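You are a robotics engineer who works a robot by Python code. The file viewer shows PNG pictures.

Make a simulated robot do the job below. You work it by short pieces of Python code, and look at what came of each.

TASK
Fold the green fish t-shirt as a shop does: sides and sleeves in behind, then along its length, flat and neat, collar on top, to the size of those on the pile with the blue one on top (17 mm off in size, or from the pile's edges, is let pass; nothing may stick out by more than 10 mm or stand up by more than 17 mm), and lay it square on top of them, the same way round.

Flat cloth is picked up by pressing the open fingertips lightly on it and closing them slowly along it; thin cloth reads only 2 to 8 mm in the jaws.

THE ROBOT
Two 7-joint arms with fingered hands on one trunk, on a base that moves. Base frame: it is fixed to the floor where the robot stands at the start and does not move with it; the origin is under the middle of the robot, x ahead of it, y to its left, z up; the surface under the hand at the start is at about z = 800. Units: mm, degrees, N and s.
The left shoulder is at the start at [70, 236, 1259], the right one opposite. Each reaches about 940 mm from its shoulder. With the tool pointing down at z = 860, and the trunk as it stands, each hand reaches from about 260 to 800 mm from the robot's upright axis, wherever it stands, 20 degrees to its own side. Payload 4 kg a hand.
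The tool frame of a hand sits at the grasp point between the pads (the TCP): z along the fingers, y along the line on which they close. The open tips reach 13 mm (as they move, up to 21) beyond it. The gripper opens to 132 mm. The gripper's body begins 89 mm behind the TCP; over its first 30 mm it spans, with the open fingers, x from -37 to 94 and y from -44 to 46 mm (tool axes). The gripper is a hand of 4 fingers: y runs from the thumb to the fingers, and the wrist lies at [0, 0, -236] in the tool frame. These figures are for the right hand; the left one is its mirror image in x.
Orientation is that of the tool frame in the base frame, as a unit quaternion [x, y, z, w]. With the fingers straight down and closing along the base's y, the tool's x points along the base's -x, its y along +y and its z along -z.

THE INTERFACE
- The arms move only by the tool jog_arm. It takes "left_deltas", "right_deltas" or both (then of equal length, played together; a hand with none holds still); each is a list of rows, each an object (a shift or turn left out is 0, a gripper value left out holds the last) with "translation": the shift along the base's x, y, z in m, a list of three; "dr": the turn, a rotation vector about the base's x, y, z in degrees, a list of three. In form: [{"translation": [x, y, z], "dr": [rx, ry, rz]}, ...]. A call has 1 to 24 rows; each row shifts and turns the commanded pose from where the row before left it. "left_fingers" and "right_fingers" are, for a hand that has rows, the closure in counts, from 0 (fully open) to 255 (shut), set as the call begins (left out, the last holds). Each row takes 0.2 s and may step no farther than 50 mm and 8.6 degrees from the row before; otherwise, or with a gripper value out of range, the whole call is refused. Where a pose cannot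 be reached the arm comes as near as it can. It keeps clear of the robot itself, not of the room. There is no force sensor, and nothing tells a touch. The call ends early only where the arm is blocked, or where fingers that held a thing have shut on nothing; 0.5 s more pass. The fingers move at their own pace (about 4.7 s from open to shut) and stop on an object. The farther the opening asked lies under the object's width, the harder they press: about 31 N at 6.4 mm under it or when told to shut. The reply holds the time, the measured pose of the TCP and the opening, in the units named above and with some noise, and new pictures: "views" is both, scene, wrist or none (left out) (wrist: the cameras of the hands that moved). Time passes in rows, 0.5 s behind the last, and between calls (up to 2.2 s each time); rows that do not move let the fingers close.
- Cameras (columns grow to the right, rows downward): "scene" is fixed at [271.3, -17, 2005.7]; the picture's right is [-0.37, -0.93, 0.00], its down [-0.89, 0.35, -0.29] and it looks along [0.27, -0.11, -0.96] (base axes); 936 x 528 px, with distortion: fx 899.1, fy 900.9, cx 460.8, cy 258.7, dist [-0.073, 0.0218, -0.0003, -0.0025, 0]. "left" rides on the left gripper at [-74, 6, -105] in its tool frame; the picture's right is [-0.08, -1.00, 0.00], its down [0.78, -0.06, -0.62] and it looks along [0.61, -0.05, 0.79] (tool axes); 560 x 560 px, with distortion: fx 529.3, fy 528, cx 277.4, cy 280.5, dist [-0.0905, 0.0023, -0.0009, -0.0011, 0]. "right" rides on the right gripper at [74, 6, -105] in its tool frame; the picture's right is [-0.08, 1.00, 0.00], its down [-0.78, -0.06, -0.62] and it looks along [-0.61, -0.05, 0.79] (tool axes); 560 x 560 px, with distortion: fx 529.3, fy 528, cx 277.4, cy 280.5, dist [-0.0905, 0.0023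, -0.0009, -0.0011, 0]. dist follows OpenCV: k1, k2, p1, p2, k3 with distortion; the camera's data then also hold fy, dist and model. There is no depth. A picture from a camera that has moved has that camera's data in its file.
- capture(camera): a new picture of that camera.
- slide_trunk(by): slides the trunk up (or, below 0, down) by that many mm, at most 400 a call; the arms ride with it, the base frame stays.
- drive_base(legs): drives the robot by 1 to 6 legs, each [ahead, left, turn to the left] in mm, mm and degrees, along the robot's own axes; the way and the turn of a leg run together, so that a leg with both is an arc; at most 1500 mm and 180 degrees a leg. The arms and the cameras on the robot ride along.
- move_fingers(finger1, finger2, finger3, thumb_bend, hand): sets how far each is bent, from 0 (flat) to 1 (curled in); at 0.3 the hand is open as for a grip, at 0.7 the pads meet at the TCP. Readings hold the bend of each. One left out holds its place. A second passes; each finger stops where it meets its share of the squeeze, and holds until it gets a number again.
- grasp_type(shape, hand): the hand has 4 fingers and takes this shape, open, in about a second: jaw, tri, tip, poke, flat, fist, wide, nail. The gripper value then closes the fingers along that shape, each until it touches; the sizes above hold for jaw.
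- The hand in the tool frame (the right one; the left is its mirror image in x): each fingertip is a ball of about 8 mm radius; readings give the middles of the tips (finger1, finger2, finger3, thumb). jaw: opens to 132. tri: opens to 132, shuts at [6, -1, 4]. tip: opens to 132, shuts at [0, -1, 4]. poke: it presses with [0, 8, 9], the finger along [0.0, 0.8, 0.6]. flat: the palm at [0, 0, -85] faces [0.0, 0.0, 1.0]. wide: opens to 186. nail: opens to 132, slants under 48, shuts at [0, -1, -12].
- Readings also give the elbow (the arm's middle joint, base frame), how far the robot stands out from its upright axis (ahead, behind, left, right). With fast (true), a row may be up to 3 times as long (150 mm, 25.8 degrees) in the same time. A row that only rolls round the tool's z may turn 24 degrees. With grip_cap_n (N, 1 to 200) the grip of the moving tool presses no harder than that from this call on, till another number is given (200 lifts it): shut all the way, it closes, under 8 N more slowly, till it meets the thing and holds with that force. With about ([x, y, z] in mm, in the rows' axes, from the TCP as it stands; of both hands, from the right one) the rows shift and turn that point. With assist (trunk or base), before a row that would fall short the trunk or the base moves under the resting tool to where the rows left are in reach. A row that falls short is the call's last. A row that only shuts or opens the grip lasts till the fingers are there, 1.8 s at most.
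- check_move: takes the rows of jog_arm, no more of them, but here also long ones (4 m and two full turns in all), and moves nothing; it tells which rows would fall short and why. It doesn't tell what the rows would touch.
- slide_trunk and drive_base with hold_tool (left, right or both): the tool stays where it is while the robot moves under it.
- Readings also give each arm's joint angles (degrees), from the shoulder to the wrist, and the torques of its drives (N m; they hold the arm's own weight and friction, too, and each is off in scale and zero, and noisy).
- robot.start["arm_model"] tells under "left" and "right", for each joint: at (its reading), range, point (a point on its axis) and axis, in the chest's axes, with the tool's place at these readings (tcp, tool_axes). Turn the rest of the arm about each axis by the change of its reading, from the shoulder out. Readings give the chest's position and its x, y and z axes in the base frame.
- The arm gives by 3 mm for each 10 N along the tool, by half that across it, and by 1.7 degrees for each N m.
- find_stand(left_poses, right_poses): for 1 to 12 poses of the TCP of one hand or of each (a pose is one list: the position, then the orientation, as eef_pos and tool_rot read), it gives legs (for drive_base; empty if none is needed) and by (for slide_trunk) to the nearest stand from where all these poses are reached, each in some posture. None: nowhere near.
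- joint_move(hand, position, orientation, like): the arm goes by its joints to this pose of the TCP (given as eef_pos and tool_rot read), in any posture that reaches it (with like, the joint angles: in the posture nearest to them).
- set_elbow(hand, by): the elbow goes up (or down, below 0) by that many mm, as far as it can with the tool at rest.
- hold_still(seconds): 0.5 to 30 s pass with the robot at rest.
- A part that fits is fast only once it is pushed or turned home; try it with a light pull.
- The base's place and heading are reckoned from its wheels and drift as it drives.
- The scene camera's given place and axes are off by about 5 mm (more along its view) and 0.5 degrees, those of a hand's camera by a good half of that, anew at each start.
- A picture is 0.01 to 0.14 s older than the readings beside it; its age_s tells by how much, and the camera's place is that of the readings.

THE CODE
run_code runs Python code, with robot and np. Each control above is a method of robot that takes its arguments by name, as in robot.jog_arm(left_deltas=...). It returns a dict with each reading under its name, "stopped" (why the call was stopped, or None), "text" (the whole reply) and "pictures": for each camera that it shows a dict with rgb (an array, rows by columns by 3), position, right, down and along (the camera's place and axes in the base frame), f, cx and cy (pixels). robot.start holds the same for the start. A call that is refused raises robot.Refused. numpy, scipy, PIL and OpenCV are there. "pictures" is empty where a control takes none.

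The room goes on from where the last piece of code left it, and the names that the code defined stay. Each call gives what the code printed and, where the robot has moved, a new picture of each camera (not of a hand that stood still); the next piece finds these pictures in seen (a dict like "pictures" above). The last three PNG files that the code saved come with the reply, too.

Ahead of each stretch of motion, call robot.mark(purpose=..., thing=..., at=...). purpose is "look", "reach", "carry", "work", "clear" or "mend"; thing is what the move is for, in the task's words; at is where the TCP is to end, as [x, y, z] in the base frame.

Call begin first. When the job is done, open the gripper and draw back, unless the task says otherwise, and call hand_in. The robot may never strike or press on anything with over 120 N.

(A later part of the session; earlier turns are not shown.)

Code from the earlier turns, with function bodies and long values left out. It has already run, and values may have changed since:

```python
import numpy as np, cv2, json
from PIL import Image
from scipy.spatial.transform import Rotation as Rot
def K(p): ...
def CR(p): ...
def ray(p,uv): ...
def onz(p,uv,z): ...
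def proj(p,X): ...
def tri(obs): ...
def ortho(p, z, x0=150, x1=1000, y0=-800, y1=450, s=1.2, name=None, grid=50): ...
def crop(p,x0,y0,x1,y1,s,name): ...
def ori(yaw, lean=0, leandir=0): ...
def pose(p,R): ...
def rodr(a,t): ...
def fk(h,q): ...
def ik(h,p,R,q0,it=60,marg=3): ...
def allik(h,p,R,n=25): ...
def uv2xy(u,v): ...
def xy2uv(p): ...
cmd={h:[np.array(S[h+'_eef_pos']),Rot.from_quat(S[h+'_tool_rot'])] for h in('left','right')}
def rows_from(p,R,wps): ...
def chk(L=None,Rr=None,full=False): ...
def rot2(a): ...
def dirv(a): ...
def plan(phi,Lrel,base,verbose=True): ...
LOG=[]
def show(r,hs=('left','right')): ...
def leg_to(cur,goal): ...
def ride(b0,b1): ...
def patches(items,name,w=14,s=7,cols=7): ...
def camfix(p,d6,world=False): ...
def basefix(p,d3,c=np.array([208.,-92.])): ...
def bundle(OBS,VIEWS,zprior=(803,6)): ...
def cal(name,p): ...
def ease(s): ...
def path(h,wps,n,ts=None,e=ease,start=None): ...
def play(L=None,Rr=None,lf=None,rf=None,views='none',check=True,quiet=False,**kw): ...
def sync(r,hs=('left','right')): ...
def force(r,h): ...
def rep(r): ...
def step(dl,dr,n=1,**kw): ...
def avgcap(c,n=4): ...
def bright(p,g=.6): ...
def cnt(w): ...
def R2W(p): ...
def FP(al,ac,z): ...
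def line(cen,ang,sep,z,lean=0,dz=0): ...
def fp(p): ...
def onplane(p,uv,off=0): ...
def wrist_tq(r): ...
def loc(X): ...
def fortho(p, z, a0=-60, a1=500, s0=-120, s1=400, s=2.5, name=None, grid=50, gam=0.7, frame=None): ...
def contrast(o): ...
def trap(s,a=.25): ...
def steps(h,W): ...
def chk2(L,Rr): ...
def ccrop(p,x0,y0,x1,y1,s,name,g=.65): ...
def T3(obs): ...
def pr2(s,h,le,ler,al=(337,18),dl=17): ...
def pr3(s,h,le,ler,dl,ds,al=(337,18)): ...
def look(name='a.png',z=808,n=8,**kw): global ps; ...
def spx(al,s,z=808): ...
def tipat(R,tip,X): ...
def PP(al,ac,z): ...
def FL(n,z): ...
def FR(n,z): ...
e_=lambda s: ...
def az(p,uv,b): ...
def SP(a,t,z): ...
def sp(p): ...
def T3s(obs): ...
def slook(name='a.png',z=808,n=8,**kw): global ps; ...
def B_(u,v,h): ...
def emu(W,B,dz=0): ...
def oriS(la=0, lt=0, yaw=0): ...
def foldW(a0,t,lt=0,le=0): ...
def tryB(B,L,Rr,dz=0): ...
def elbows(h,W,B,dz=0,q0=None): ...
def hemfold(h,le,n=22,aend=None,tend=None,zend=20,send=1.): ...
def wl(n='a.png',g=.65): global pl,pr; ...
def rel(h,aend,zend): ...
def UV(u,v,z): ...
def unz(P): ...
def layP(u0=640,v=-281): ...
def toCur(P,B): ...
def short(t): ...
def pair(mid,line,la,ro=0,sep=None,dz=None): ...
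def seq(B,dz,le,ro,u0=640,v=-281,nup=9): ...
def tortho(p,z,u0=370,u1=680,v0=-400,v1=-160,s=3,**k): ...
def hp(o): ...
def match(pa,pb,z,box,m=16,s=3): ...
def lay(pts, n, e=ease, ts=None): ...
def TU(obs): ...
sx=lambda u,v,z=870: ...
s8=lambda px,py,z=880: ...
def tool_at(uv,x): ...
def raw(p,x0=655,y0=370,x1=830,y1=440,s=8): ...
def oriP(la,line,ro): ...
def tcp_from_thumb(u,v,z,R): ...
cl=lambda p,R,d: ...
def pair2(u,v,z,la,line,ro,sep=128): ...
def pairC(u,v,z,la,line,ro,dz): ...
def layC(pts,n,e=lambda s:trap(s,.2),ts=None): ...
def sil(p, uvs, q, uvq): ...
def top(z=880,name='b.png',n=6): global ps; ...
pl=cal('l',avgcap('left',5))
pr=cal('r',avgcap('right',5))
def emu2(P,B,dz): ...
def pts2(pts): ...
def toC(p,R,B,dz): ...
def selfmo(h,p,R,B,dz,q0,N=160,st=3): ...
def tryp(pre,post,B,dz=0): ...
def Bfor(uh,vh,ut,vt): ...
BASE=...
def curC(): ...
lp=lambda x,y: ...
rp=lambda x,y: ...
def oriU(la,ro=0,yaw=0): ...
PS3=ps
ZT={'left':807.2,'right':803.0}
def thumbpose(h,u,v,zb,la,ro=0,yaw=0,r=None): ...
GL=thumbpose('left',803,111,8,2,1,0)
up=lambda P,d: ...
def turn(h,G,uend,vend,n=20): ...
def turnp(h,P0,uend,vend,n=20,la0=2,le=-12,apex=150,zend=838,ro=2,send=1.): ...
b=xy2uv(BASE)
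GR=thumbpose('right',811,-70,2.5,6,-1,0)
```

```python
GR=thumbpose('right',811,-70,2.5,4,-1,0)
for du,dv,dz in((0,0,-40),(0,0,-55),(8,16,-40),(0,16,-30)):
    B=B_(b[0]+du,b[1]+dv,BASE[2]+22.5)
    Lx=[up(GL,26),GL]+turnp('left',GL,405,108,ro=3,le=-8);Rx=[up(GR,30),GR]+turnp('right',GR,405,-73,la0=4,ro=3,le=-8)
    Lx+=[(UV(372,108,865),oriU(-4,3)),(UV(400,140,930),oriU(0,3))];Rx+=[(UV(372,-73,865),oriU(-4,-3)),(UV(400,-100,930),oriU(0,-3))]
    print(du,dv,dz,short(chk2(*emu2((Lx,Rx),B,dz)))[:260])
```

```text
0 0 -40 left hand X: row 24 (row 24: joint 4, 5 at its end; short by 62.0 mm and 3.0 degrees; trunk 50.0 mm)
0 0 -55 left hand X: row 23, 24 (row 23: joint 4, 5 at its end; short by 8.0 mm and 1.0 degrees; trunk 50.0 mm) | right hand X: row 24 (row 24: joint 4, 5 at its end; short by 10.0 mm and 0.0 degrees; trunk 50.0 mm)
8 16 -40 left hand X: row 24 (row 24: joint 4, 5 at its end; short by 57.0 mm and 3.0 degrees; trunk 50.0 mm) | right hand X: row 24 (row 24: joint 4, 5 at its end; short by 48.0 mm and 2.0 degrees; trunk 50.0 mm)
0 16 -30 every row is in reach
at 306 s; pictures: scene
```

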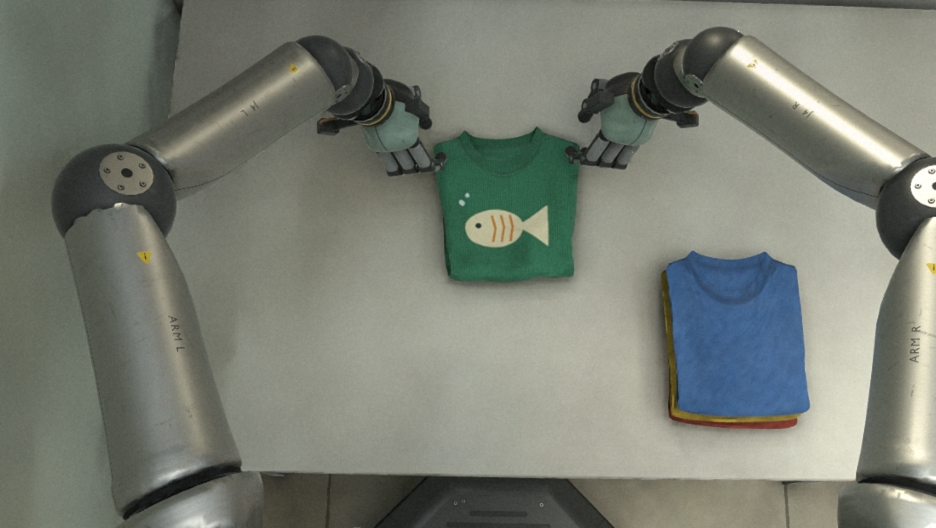

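```python
L1=path('left',[up(GL,54)],6);R1=path('right',[up(GR,58)],6)
print(steps('left',L1),steps('right',R1))
robot.mark(purpose='reach',thing='green fish t-shirt',at=((GL[0]+GR[0])/2).tolist())
r=play(L1,R1)
if not r['stopped']:
    r=robot.slide_trunk(by=-40)
    for h in cmd: cmd[h][0][2]-=40
    show(r)
wl('a.png')
ps=cal('s',avgcap('scene',5));Image.fromarray(contrast(tortho(ps,830,u0=660,u1=900,v0=-160,v1=200,s=3.5))).save('b.png')
```

```text
(6, np.float64(5.5)) (5, np.float64(5.5))
t 308.1 stopped None base [102.7, -40.5, -22.7] chest [111.6, -41.7, 1327.5]
  left [759.6, -194.9, 882.5] dcmd [-0.1 -0.6 -0.1] [-0.1  0.2 -0.3] w 34.2 q [88.9, 2.1, -127.0, 44.6, -61.8, 26.7, -39.7] elbow uv [531. 226.] 1301.9
  right [700.4, -365.1, 875.1] dcmd [ 3.   0.2 -1.2] [-0.2  0.1 -0.1] w 35.0 q [83.8, -12.1, -143.7, 23.5, -58.0, 46.4, -40.6] elbow uv [ 514. -142.] 1266.0
t 309.2 stopped None base [102.7, -40.5, -22.7] chest [111.1, -41.5, 1288.2]
  left [759.4, -194.1, 844.2] dcmd [-0.3  0.2  1.6] [-0.1  0.2 -0.3] w 34.2 q [88.8, 2.3, -126.1, 44.4, -62.5, 26.1, -40.4] elbow uv [531. 225.] 1262.2
  right [700.0, -365.3, 836.1] dcmd [ 2.6 -0.  -0.2] [-0.2  0.1 -0.1] w 35.0 q [83.7, -12.1, -143.7, 23.4, -58.0, 46.5, -40.6] elbow uv [ 512. -143.] 1227.1
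at 309 s; pictures: scene, right, left, a.png, b.png
```

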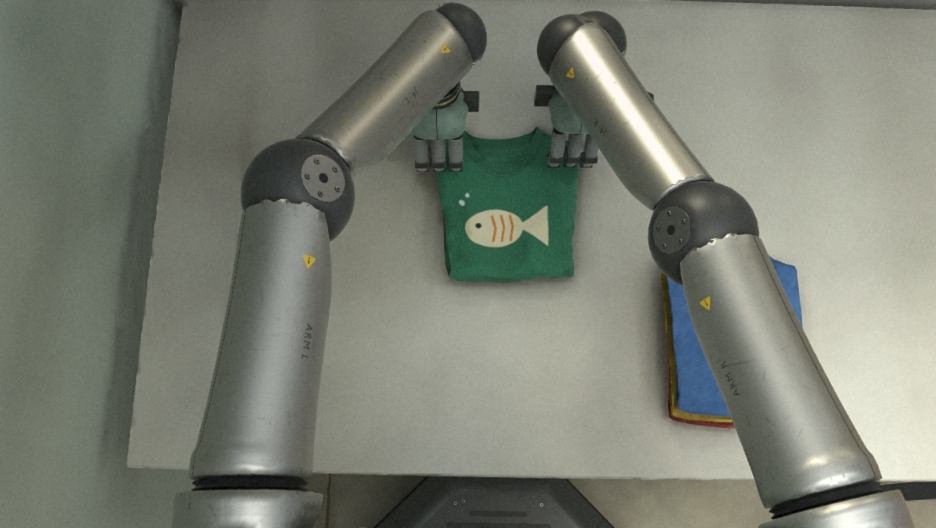

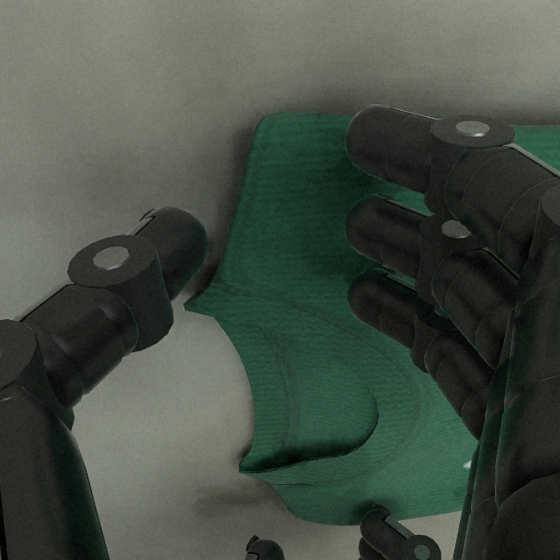

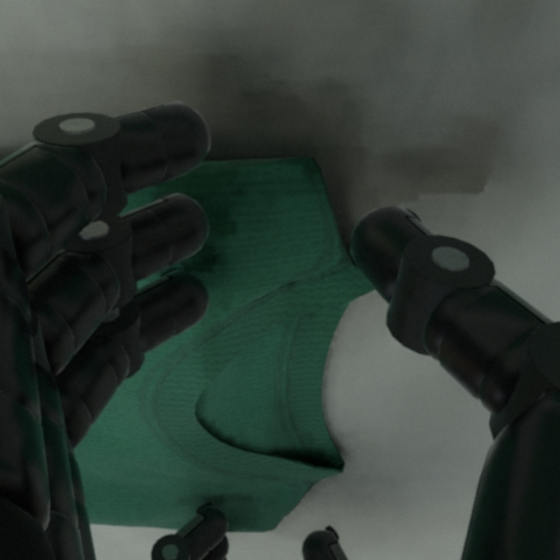

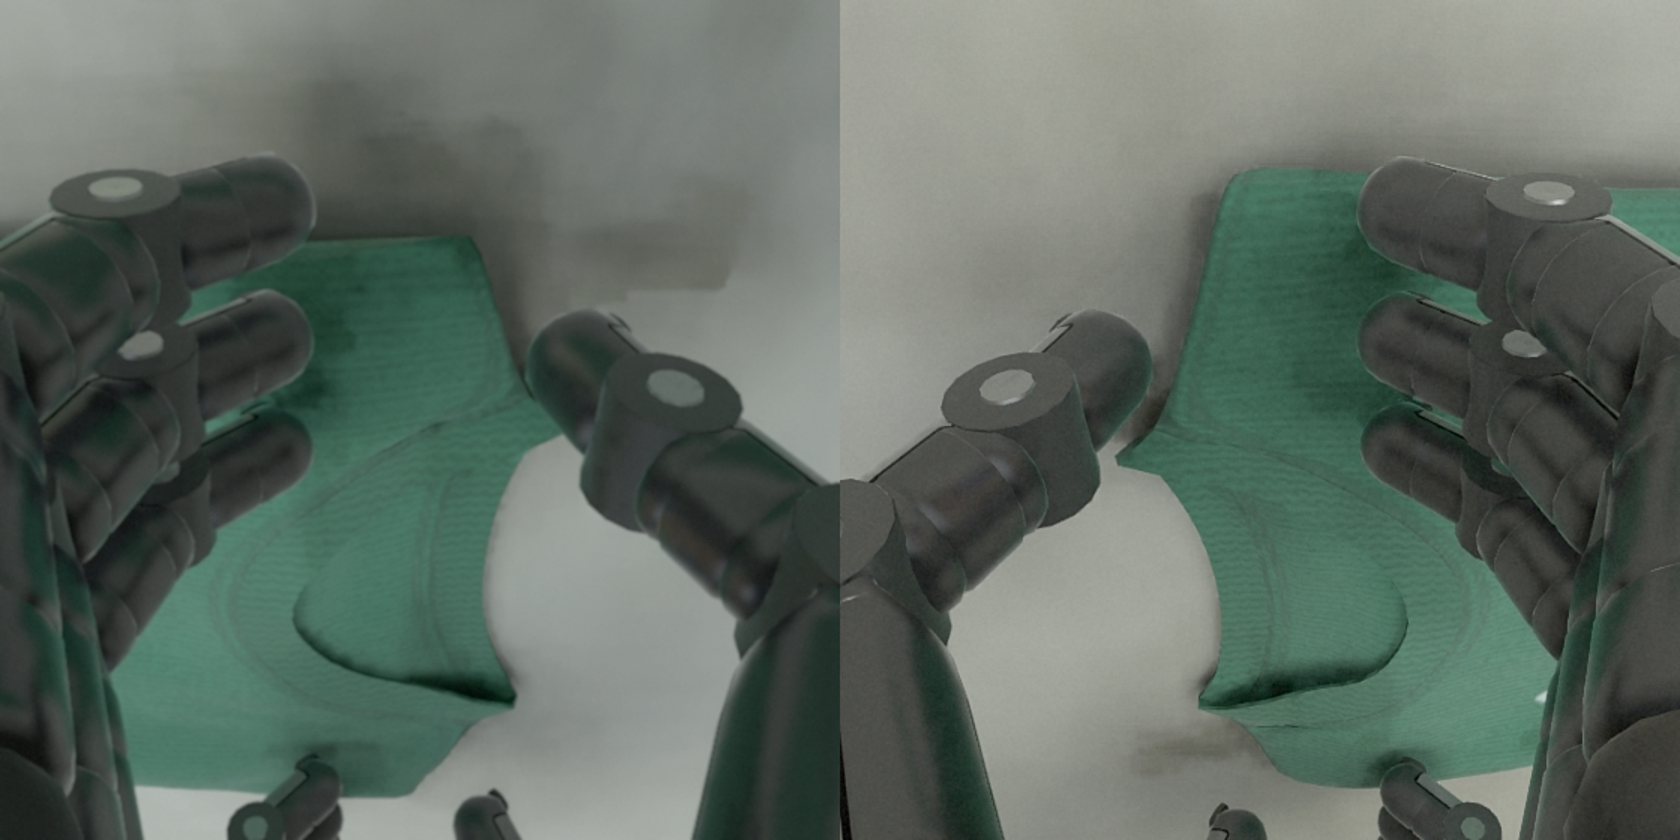

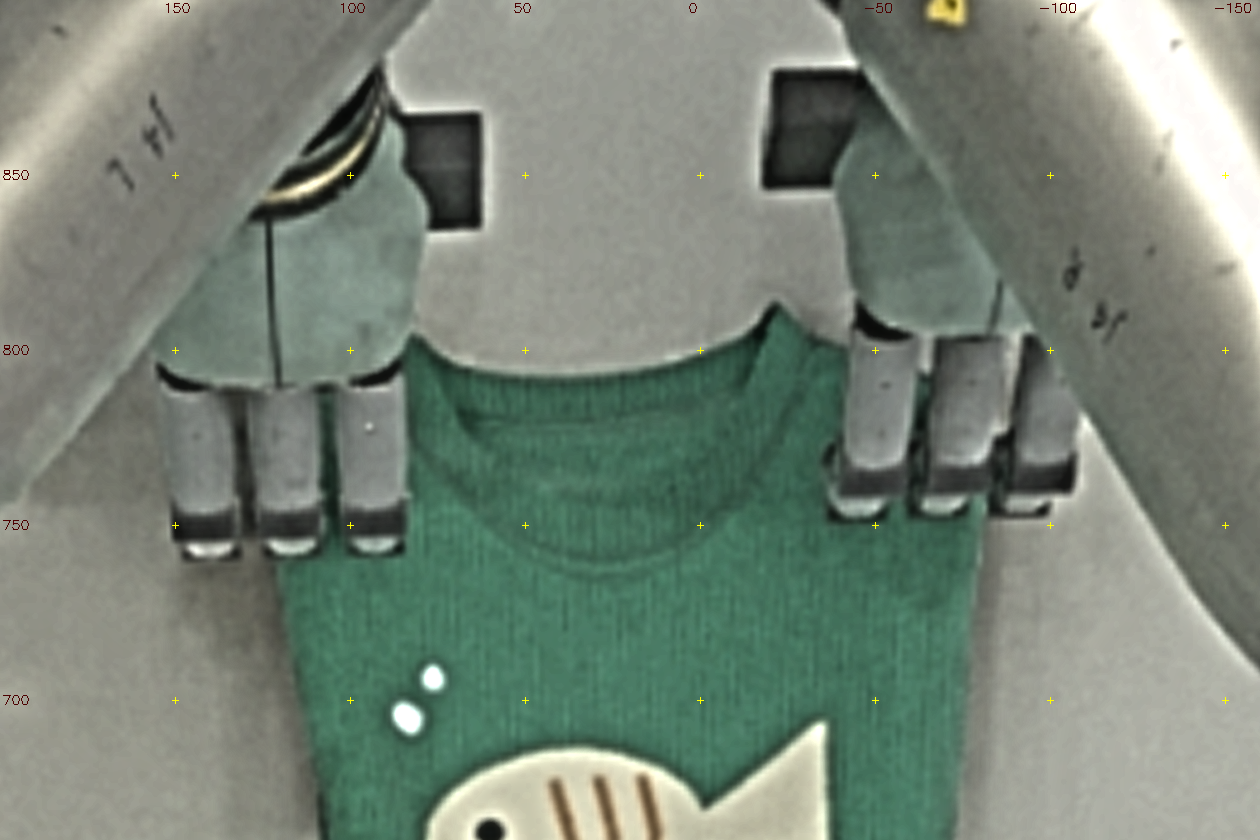

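```python
def tipsW(h,r=None):
    r=r or LOG[-1];R=Rot.from_quat(r[h+'_tool_rot']);return np.array(r[h+'_eef_pos'])+R.apply(np.array(r[h+'_fingertips']))
def land(zs,name='a.png',g=.6):
    out=[]
    for h,p in(('left',pl),('right',pr)):
        im=np.array(Image.fromarray(bright(p,g)['rgb']).resize((840,840),Image.BICUBIC))
        for T in tipsW(h):
            for z,c in zip(zs[h],((255,0,0),(255,255,0),(0,0,255))):
                a=np.linspace(0,2*np.pi,24);P=np.c_[T[0]+8*np.cos(a),T[1]+8*np.sin(a),np.full(24,z)]
                cv2.polylines(im,[((proj(p,P)+.5)*1.5).astype(np.int32)],True,c,1,cv2.LINE_AA)
        out.append(im)
    Image.fromarray(np.hstack(out)).save(name)
land({'left':(822,807),'right':(814,803)})
for h in cmd: print(h,[(xy2uv(T).round(1).tolist(),round(T[2]-8-ZT[h],1)) for T in tipsW(h)])
print('cornerL',TU([(pl,lp(471,238)),(PS3,proj(PS3,UV(785,124.5,818))[0])]),'tipR by left',TU([(pl,lp(516,697)),(PS3,proj(PS3,UV(819.5,-23,818))[0])]))
print('tipR',TU([(pr,rp(1116,459)),(PS3,proj(PS3,UV(819.5,-23,818))[0])]),'tipL by right',TU([(pr,rp(1199,708)),(PS3,proj(PS3,UV(810.5,82,818))[0])]))
Lx=[GL]+turnp('left',GL,405,108,ro=3,le=-8);Rx=[GR]+turnp('right',GR,405,-73,la0=4,ro=3,le=-8)
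print(short(chk2(Lx,Rx)))
```

```text
left [([750.4, 133.5], np.float64(24.6)), ([750.5, 110.8], np.float64(24.5)), ([751.8, 88.2], np.float64(25.0)), ([802.6, 110.9], np.float64(23.5))]
right [([761.2, -93.0], np.float64(21.8)), ([762.0, -69.8], np.float64(22.0)), ([761.1, -47.2], np.float64(22.6)), ([813.4, -69.1], np.float64(20.3))]
cornerL ([782.6, 124.4], np.float64(823.0), [0.2, 0.2]) tipR by left ([818.3, -22.9], np.float64(816.5), [1.8, 1.8])
tipR ([823.3, -24.4], np.float64(805.9), [1.8, 1.8]) tipL by right ([814.6, 81.8], np.float64(807.0), [0.9, 0.9])
right hand X: row 1 (row 1: joint 3 at its end; short by 7.0 mm and 0.0 degrees; other posture)
at 309 s; pictures: scene, a.png
```

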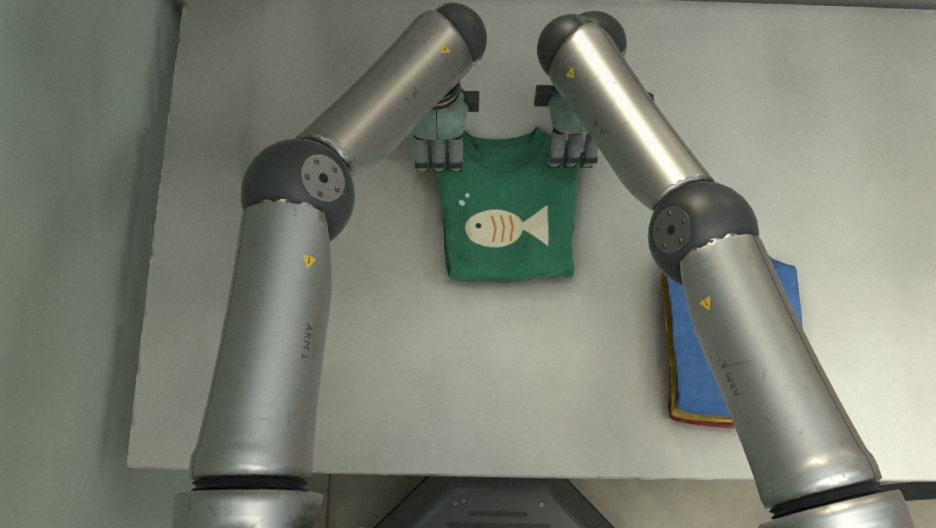

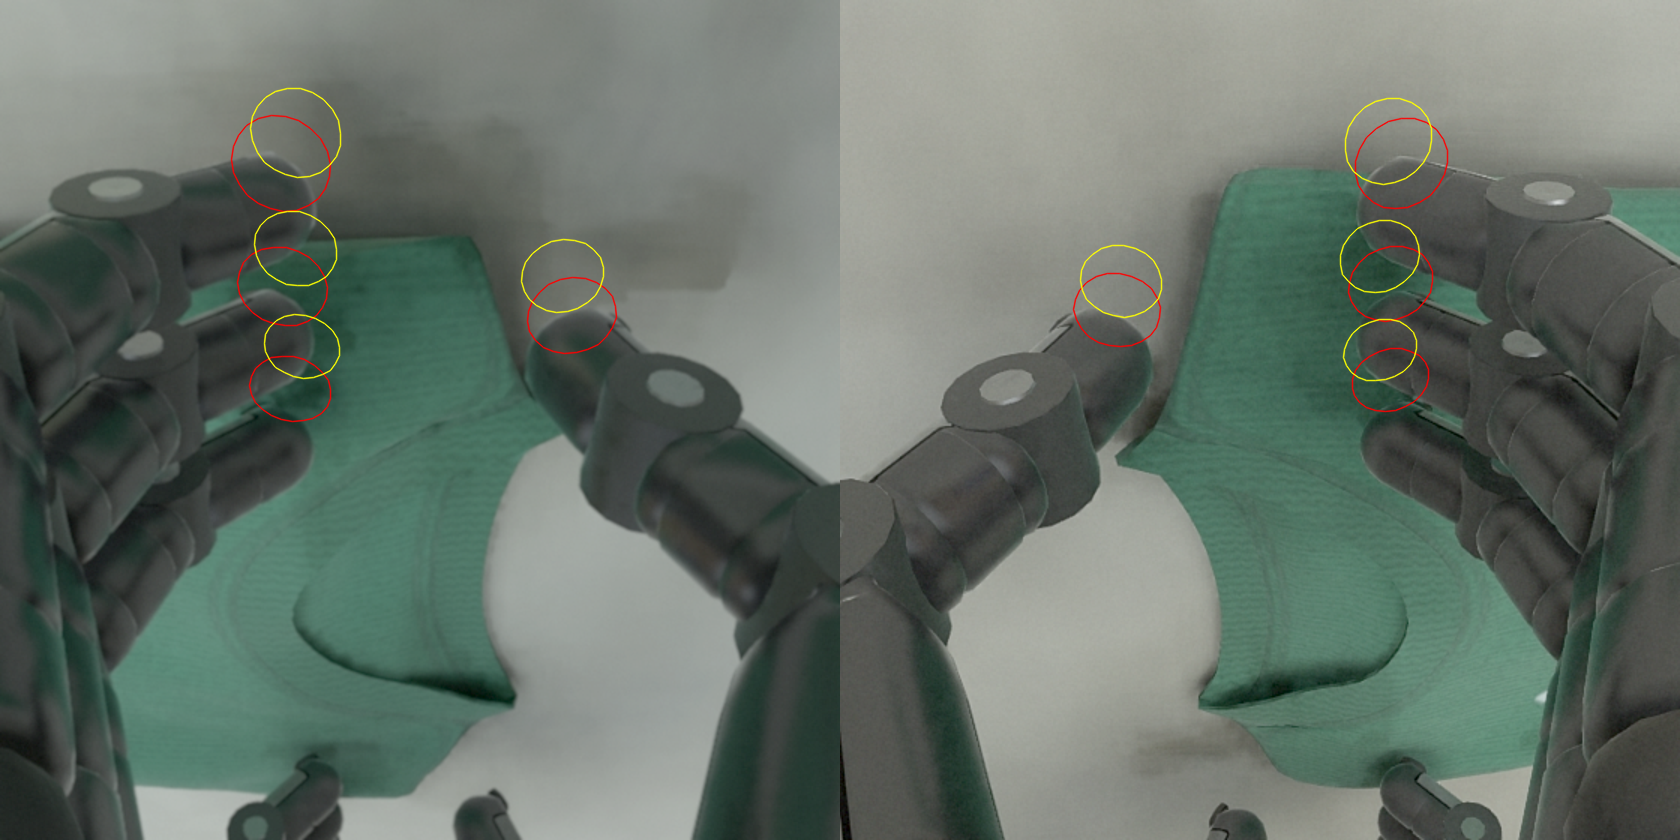

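```python
GL=thumbpose('left',801.5,110,8,2,6,0)
for la,ro in((7,-9),(6,-12),(7,-12)):
    GR=thumbpose('right',810,-71,2,la,ro,0)
    T=GR[0]+GR[1].apply(np.array(LOG[-1]['right_fingertips']))
    def tp(h,G,la0,ro0,n=20):
        W=turnp(h,G,405,108 if h=='left' else -73,n=n,la0=la0,le=-8)
        s=trap(np.arange(1,n+1)/n,.2);return [(p,oriU(la0+(-8-la0)*ease(x),ro0+(np.sign(ro0)*3-ro0)*ease(x))) for (p,_),x in zip(W,s)]
    print(la,ro,(T[:,2]-8-803).round(1),short(chk2([GL]+tp('left',GL,2,6),[GR]+tp('right',GR,la,ro))))
```

```text
7 -9 [ 2.9  6.5 10.3  2. ] every row is in reach
6 -12 [ 0.9  5.6 10.6  2. ] every row is in reach
7 -12 [ 1.8  6.5 11.5  2. ] every row is in reach
at 309 s; pictures: scene
```

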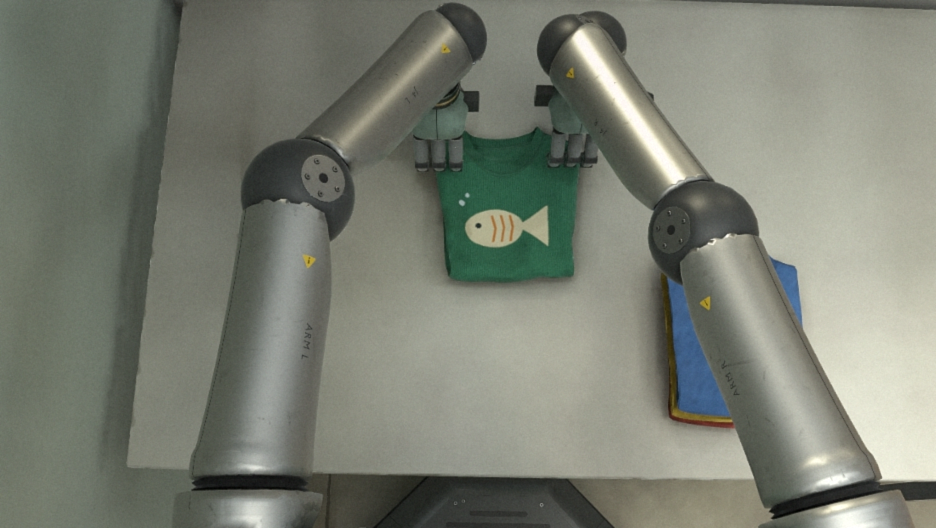

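```python
GR=thumbpose('right',810,-71,1.5,7,-9,0)
L1=path('left',[up(GL,9),GL],6,ts=[0,.5,1]);R1=path('right',[up(GR,12),GR],6,ts=[0,.5,1])
print(steps('left',L1),steps('right',R1))
r=play(L1,R1)
for h in cmd: print(h,[(xy2uv(T).round(1).tolist(),round(T[2]-8-ZT[h],1)) for T in tipsW(h)])
wl('a.png',.55)
```

```text
(4, np.float64(2.4)) (5, np.float64(4.2))
t 310.8 stopped None base [102.7, -40.5, -22.7] chest [111.3, -41.6, 1288.3]
  left [757.6, -194.1, 829.2] dcmd [-0.5  0.2  0.7] [-0.   0.1 -0.1] w 34.2 q [87.0, 6.3, -123.3, 46.7, -58.7, 25.3, -40.8] elbow uv [530. 249.] 1252.9
  right [698.3, -366.1, 818.9] dcmd [2.1 0.2 0.2] [-0.2  0.3  0.2] w 35.0 q [80.6, -9.6, -146.6, 20.0, -48.7, 56.0, -37.5] elbow uv [ 512. -158.] 1207.1
left [([748.6, 132.2], np.float64(7.7)), ([748.8, 109.6], np.float64(9.5)), ([750.3, 87.1], np.float64(12.0)), ([801.0, 109.9], np.float64(8.6))]
right [([759.5, -93.5], np.float64(2.9)), ([760.6, -70.6], np.float64(6.3)), ([760.0, -48.3], np.float64(10.0)), ([811.8, -70.0], np.float64(1.6))]
at 311 s; pictures: scene, right, left, a.png
```

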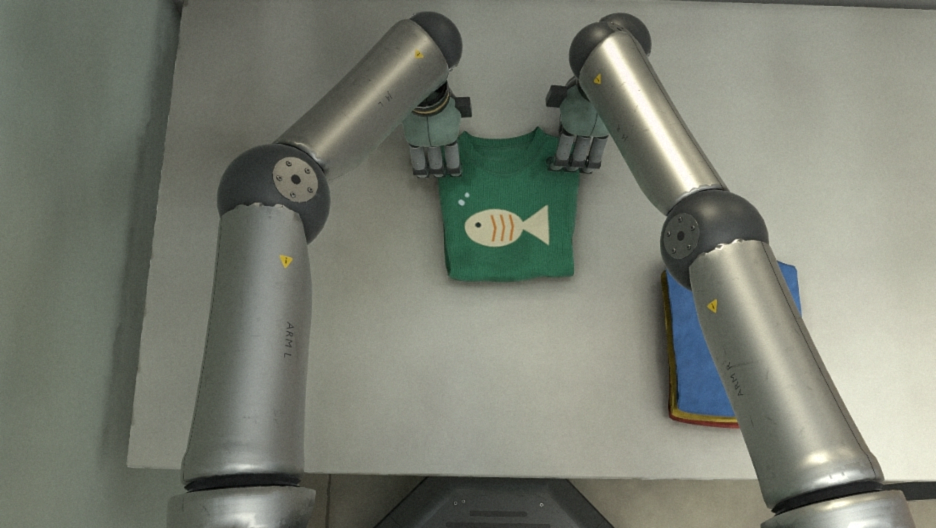

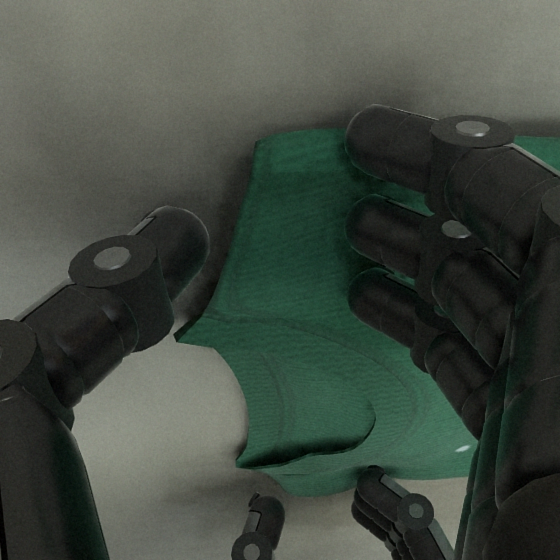

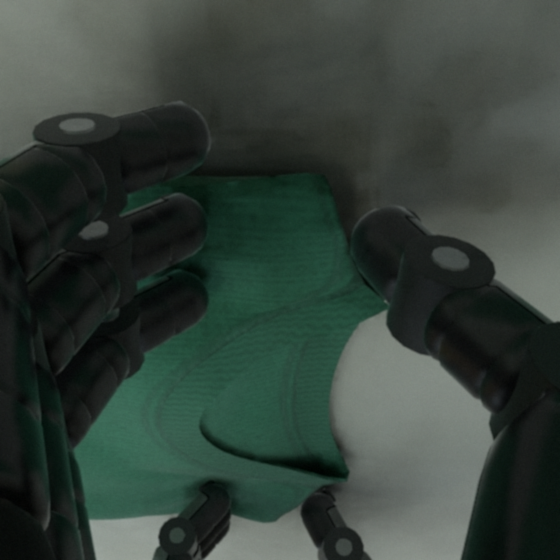

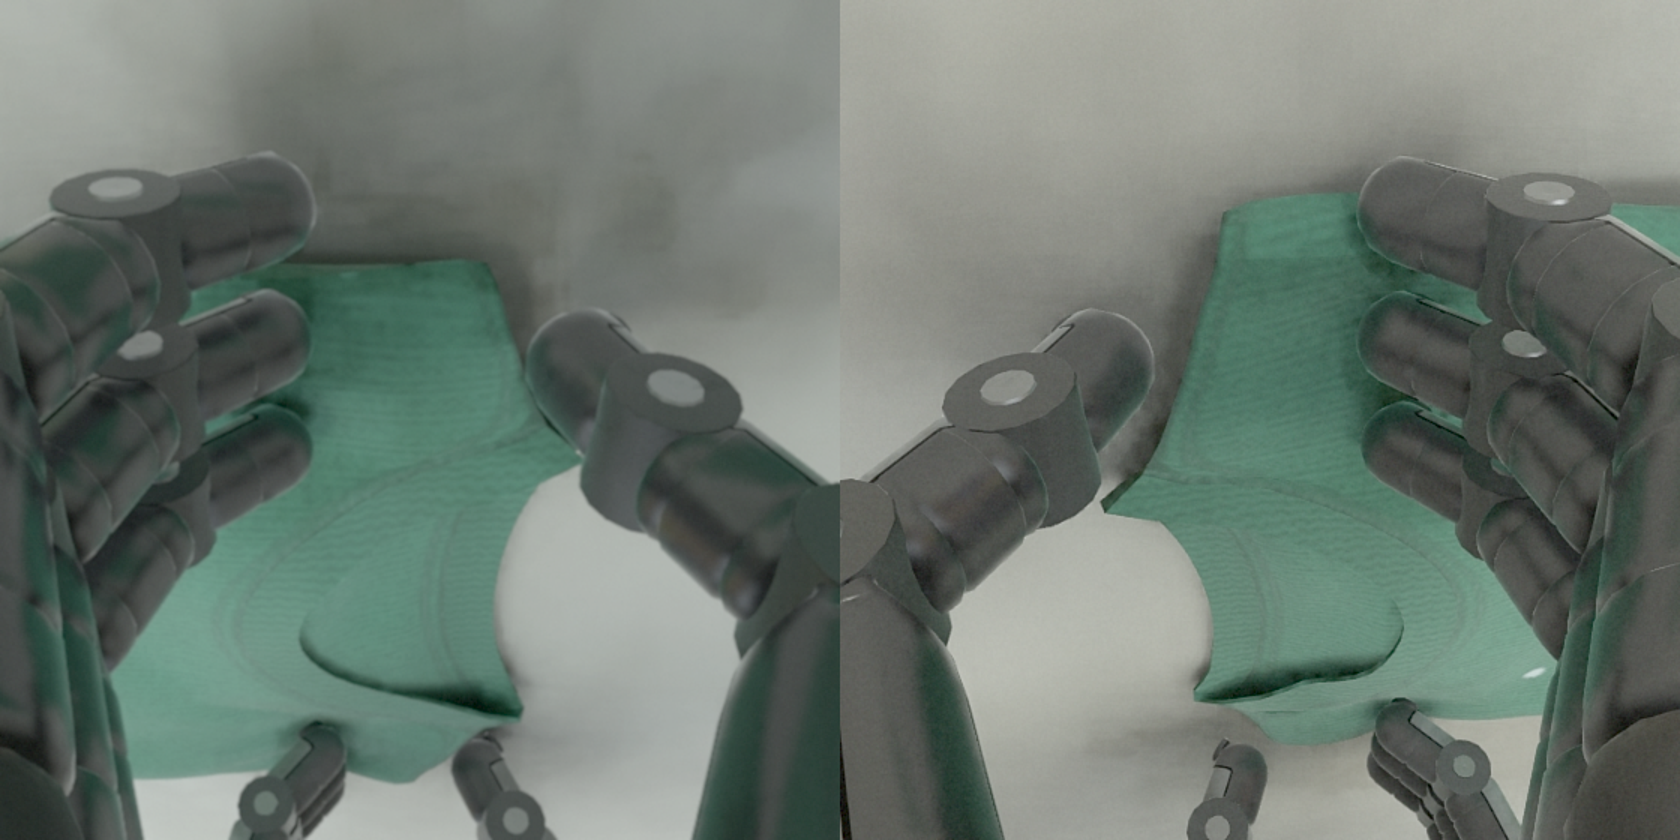

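```python
robot.mark(purpose='mend',thing='green fish t-shirt',at=UV(745,18,880).tolist())
U3=np.r_[dirv(-22.5),0];V3=np.r_[dirv(67.5),0];Z3=np.array([0,0,1.])
Lc=[(cmd['left'][0]+U3*6*min(1,(i+1)/6),cmd['left'][1]) for i in range(9)]
Rc=[(cmd['right'][0].copy(),cmd['right'][1]) for i in range(9)]
r=play(Lc,Rc,lf=255,rf=255,check=False,grip_cap_n=12)
print(r['left_fingertips'],r['right_fingertips'])
if not r['stopped']:
    pL,pR=cmd['left'][0],cmd['right'][0]
    L1=path('left',[(pL-U3*5+Z3*12,oriU(1,6)),(pL-U3*34+Z3*48,oriU(0,5))],7)
    R1=path('right',[(pR-U3*5+Z3*14,oriU(5,-8)),(pR-U3*34+Z3*54,oriU(1,-6))],7)
    r=play(L1,R1)
wl('a.png',.55)
```

```text
t 315.0 stopped None base [102.7, -40.5, -22.7] chest [111.3, -41.6, 1288.2]
  left [762.8, -196.3, 828.3] dcmd [-0.9  0.3 -0.2] [-0.   0.1 -0.1] w 0.0 q [86.5, 4.8, -124.3, 43.7, -58.6, 27.0, -41.7] elbow uv [530. 241.] 1250.1
  right [699.0, -366.4, 819.9] dcmd [ 2.8 -0.1  1.2] [-0.   0.2  0.1] w 0.0 q [80.7, -9.6, -146.6, 20.0, -48.6, 56.1, -37.5] elbow uv [ 513. -159.] 1208.0
[[-23.3, -5.0, 2.1], [0.3, 8.8, 9.0], [22.9, -6.2, 1.9], [-0.4, -3.0, 3.6]] [[23.6, -3.5, 1.4], [-0.4, 7.5, 8.2], [-23.0, -3.0, 1.5], [1.1, -8.9, 4.1]]
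t 317.6 stopped None base [102.7, -40.5, -22.7] chest [111.3, -42.0, 1288.9]
  left [732.1, -184.4, 876.2] dcmd [-0.1 -0.9 -0.3] [ 0.2 -0.2 -0.1] w 0.0 q [93.2, 14.7, -117.6, 66.6, -62.0, 15.7, -33.6] elbow uv [527. 298.] 1294.0
  right [665.4, -353.4, 872.3] dcmd [ 0.6 -0.1 -0.4] [ 0. -0.  0.] w 0.0 q [88.8, 10.1, -110.7, 58.3, -67.1, 14.3, -40.6] elbow uv [ 528. -266.] 1271.0
at 321 s; pictures: scene, right, left, a.png
```

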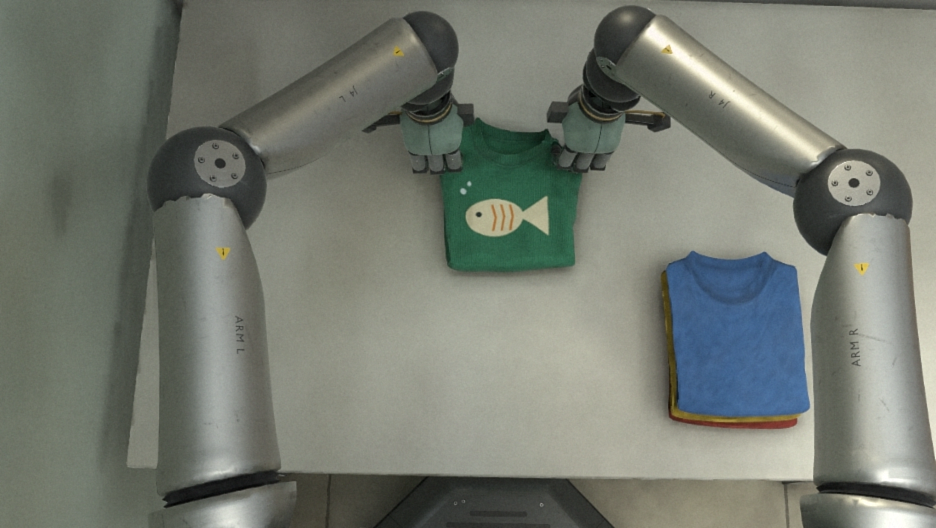

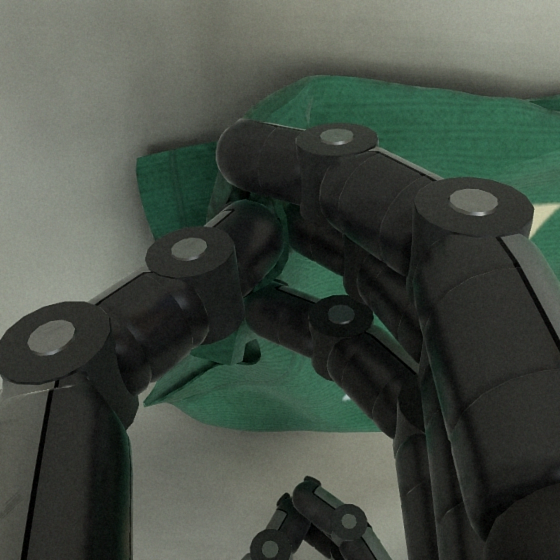

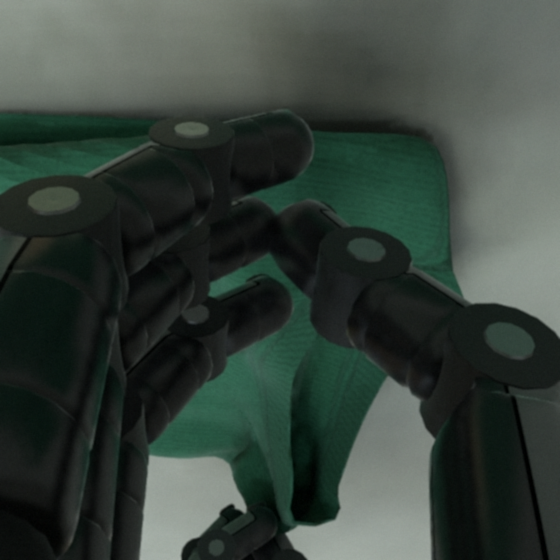

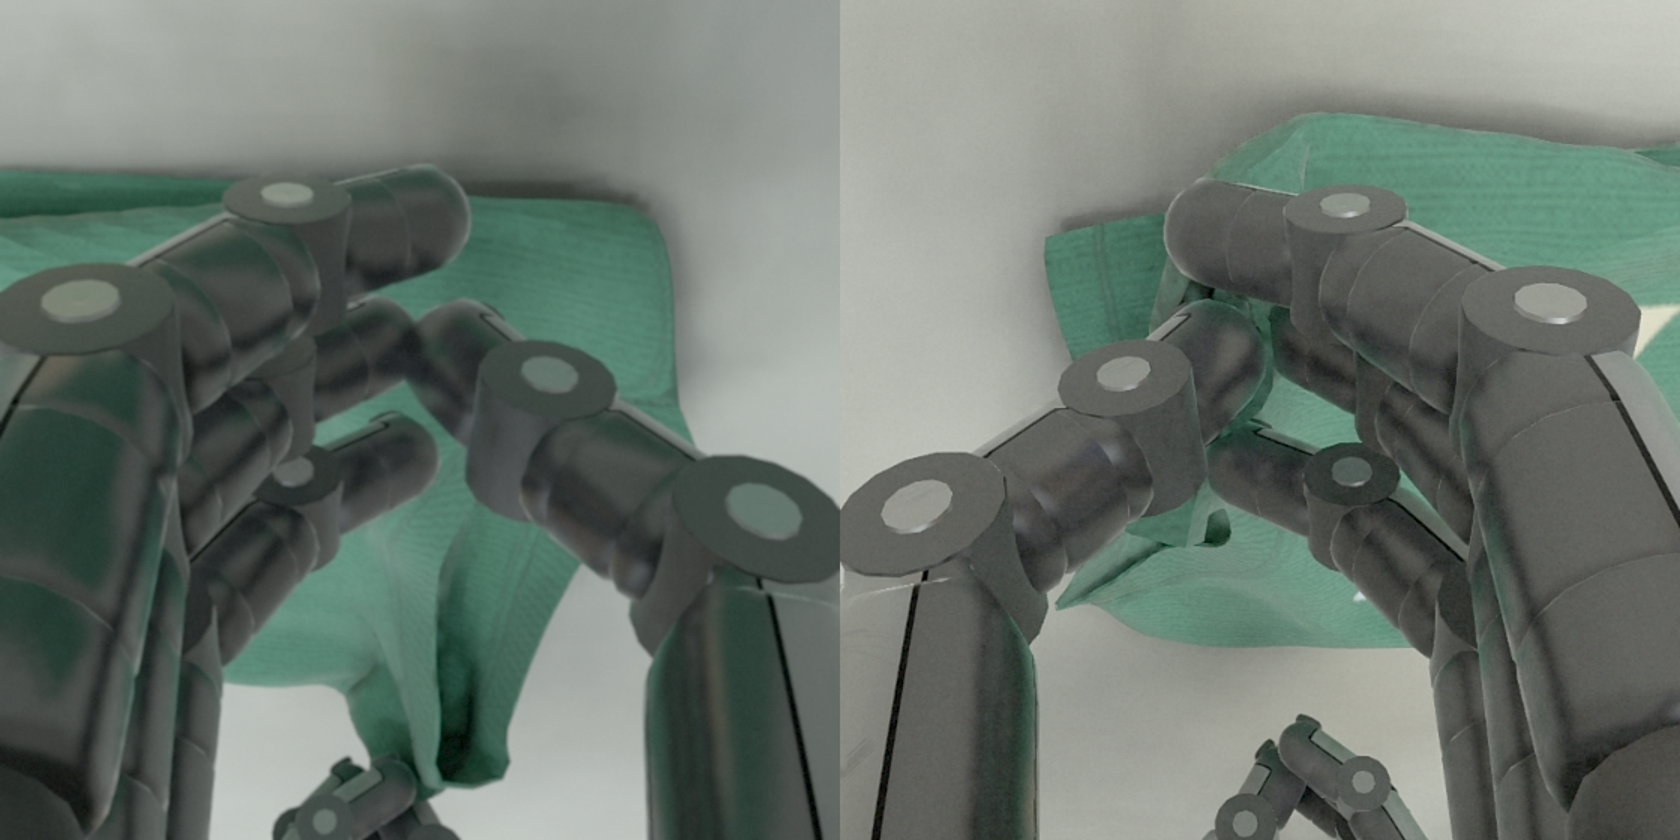

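```python
ps=cal('s',avgcap('scene',6))
Image.fromarray(contrast(tortho(ps,820,u0=570,u1=890,v0=-140,v1=180,s=3))).save('b.png')
Image.fromarray(np.hstack([contrast(tortho(pl,822,u0=680,u1=860,v0=-20,v1=160,s=4)),contrast(tortho(pr,806,u0=680,u1=860,v0=-120,v1=60,s=4))])).save('c.png')
print('tipL',TU([(pr,rp(1055,607)),(ps,(476,119))]))
ccrop(ps,420,90,600,200,7,'a.png')
```

```text
tipL ([824.8, 65.3], np.float64(827.7), [1.1, 1.1])
at 325 s; pictures: b.png, c.png, a.png
```

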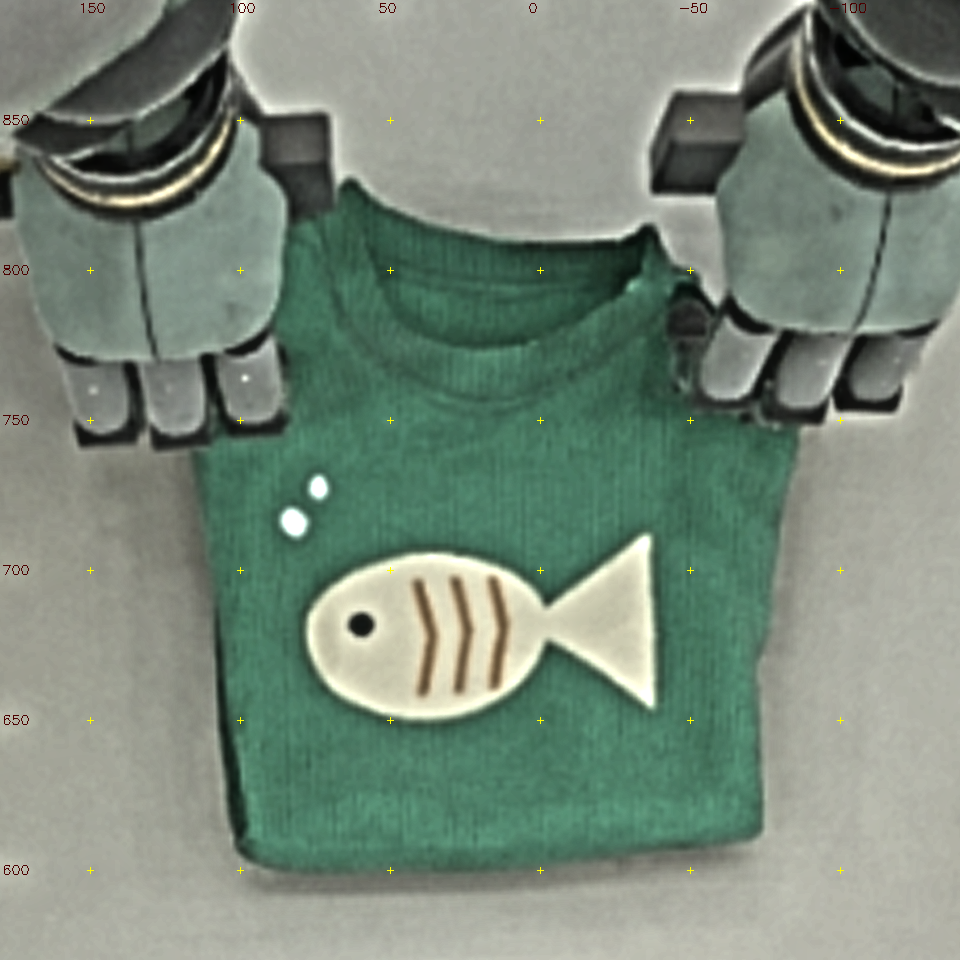

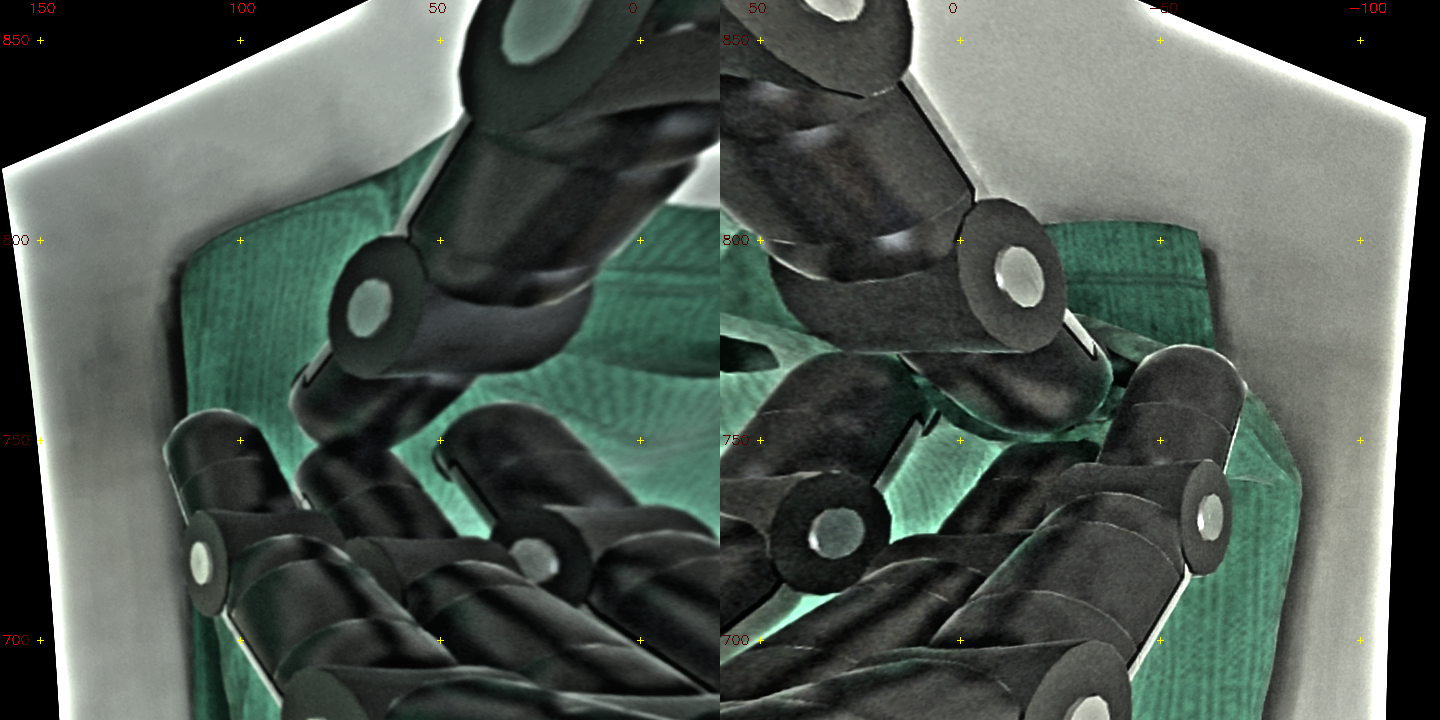

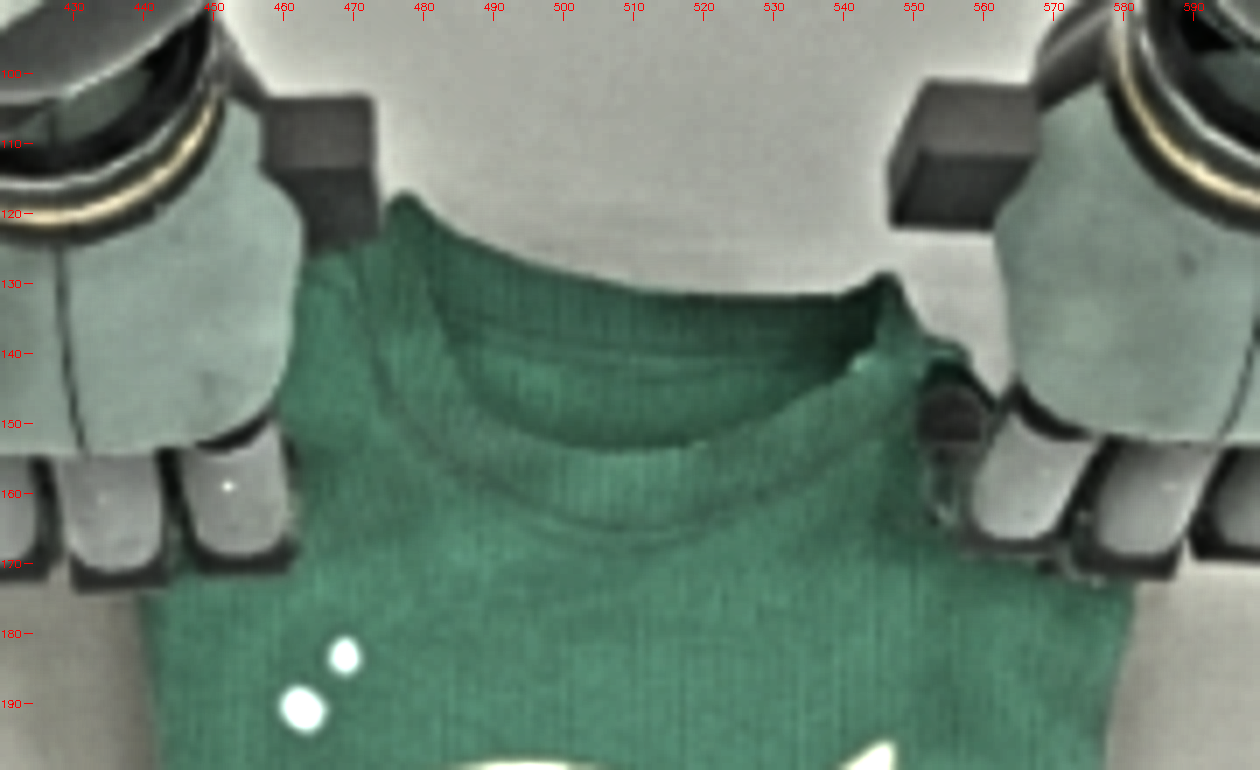

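```python
pR=cmd['right'][0]
R1=path('right',[(pR-U3*14+V3*10+Z3*32,oriU(0,-5))],8)
L1=path('left',[(UV(792,104,868),oriU(3,8))],8)
print(steps('left',L1),steps('right',R1))
robot.mark(purpose='mend',thing='green fish t-shirt',at=L1[-1][0].tolist())
r=play(L1,R1,lf=cnt(36))
wl('a.png',.55)
ps=cal('s',avgcap('scene',6))
Image.fromarray(contrast(tortho(ps,820,u0=570,u1=890,v0=-140,v1=180,s=3))).save('b.png')
```

```text
(9, np.float64(0.8)) (7, np.float64(0.3))
t 328.6 stopped None base [102.7, -40.5, -22.7] chest [111.3, -42.0, 1288.9]
  left [771.4, -206.5, 867.6] dcmd [-0.1  0.5 -0.4] [-0.2  0.   0.2] w 36.8 q [89.3, 3.7, -123.8, 40.5, -61.7, 32.0, -43.9] elbow uv [532. 234.] 1266.9
  right [656.1, -338.3, 904.2] dcmd [ 0.4  0.4 -0.5] [ 0.1 -0.1 -0.1] w 0.0 q [91.8, 12.1, -108.1, 66.2, -70.0, 11.5, -35.7] elbow uv [ 527. -277.] 1289.9
at 329 s; pictures: scene, right, left, a.png, b.png
```

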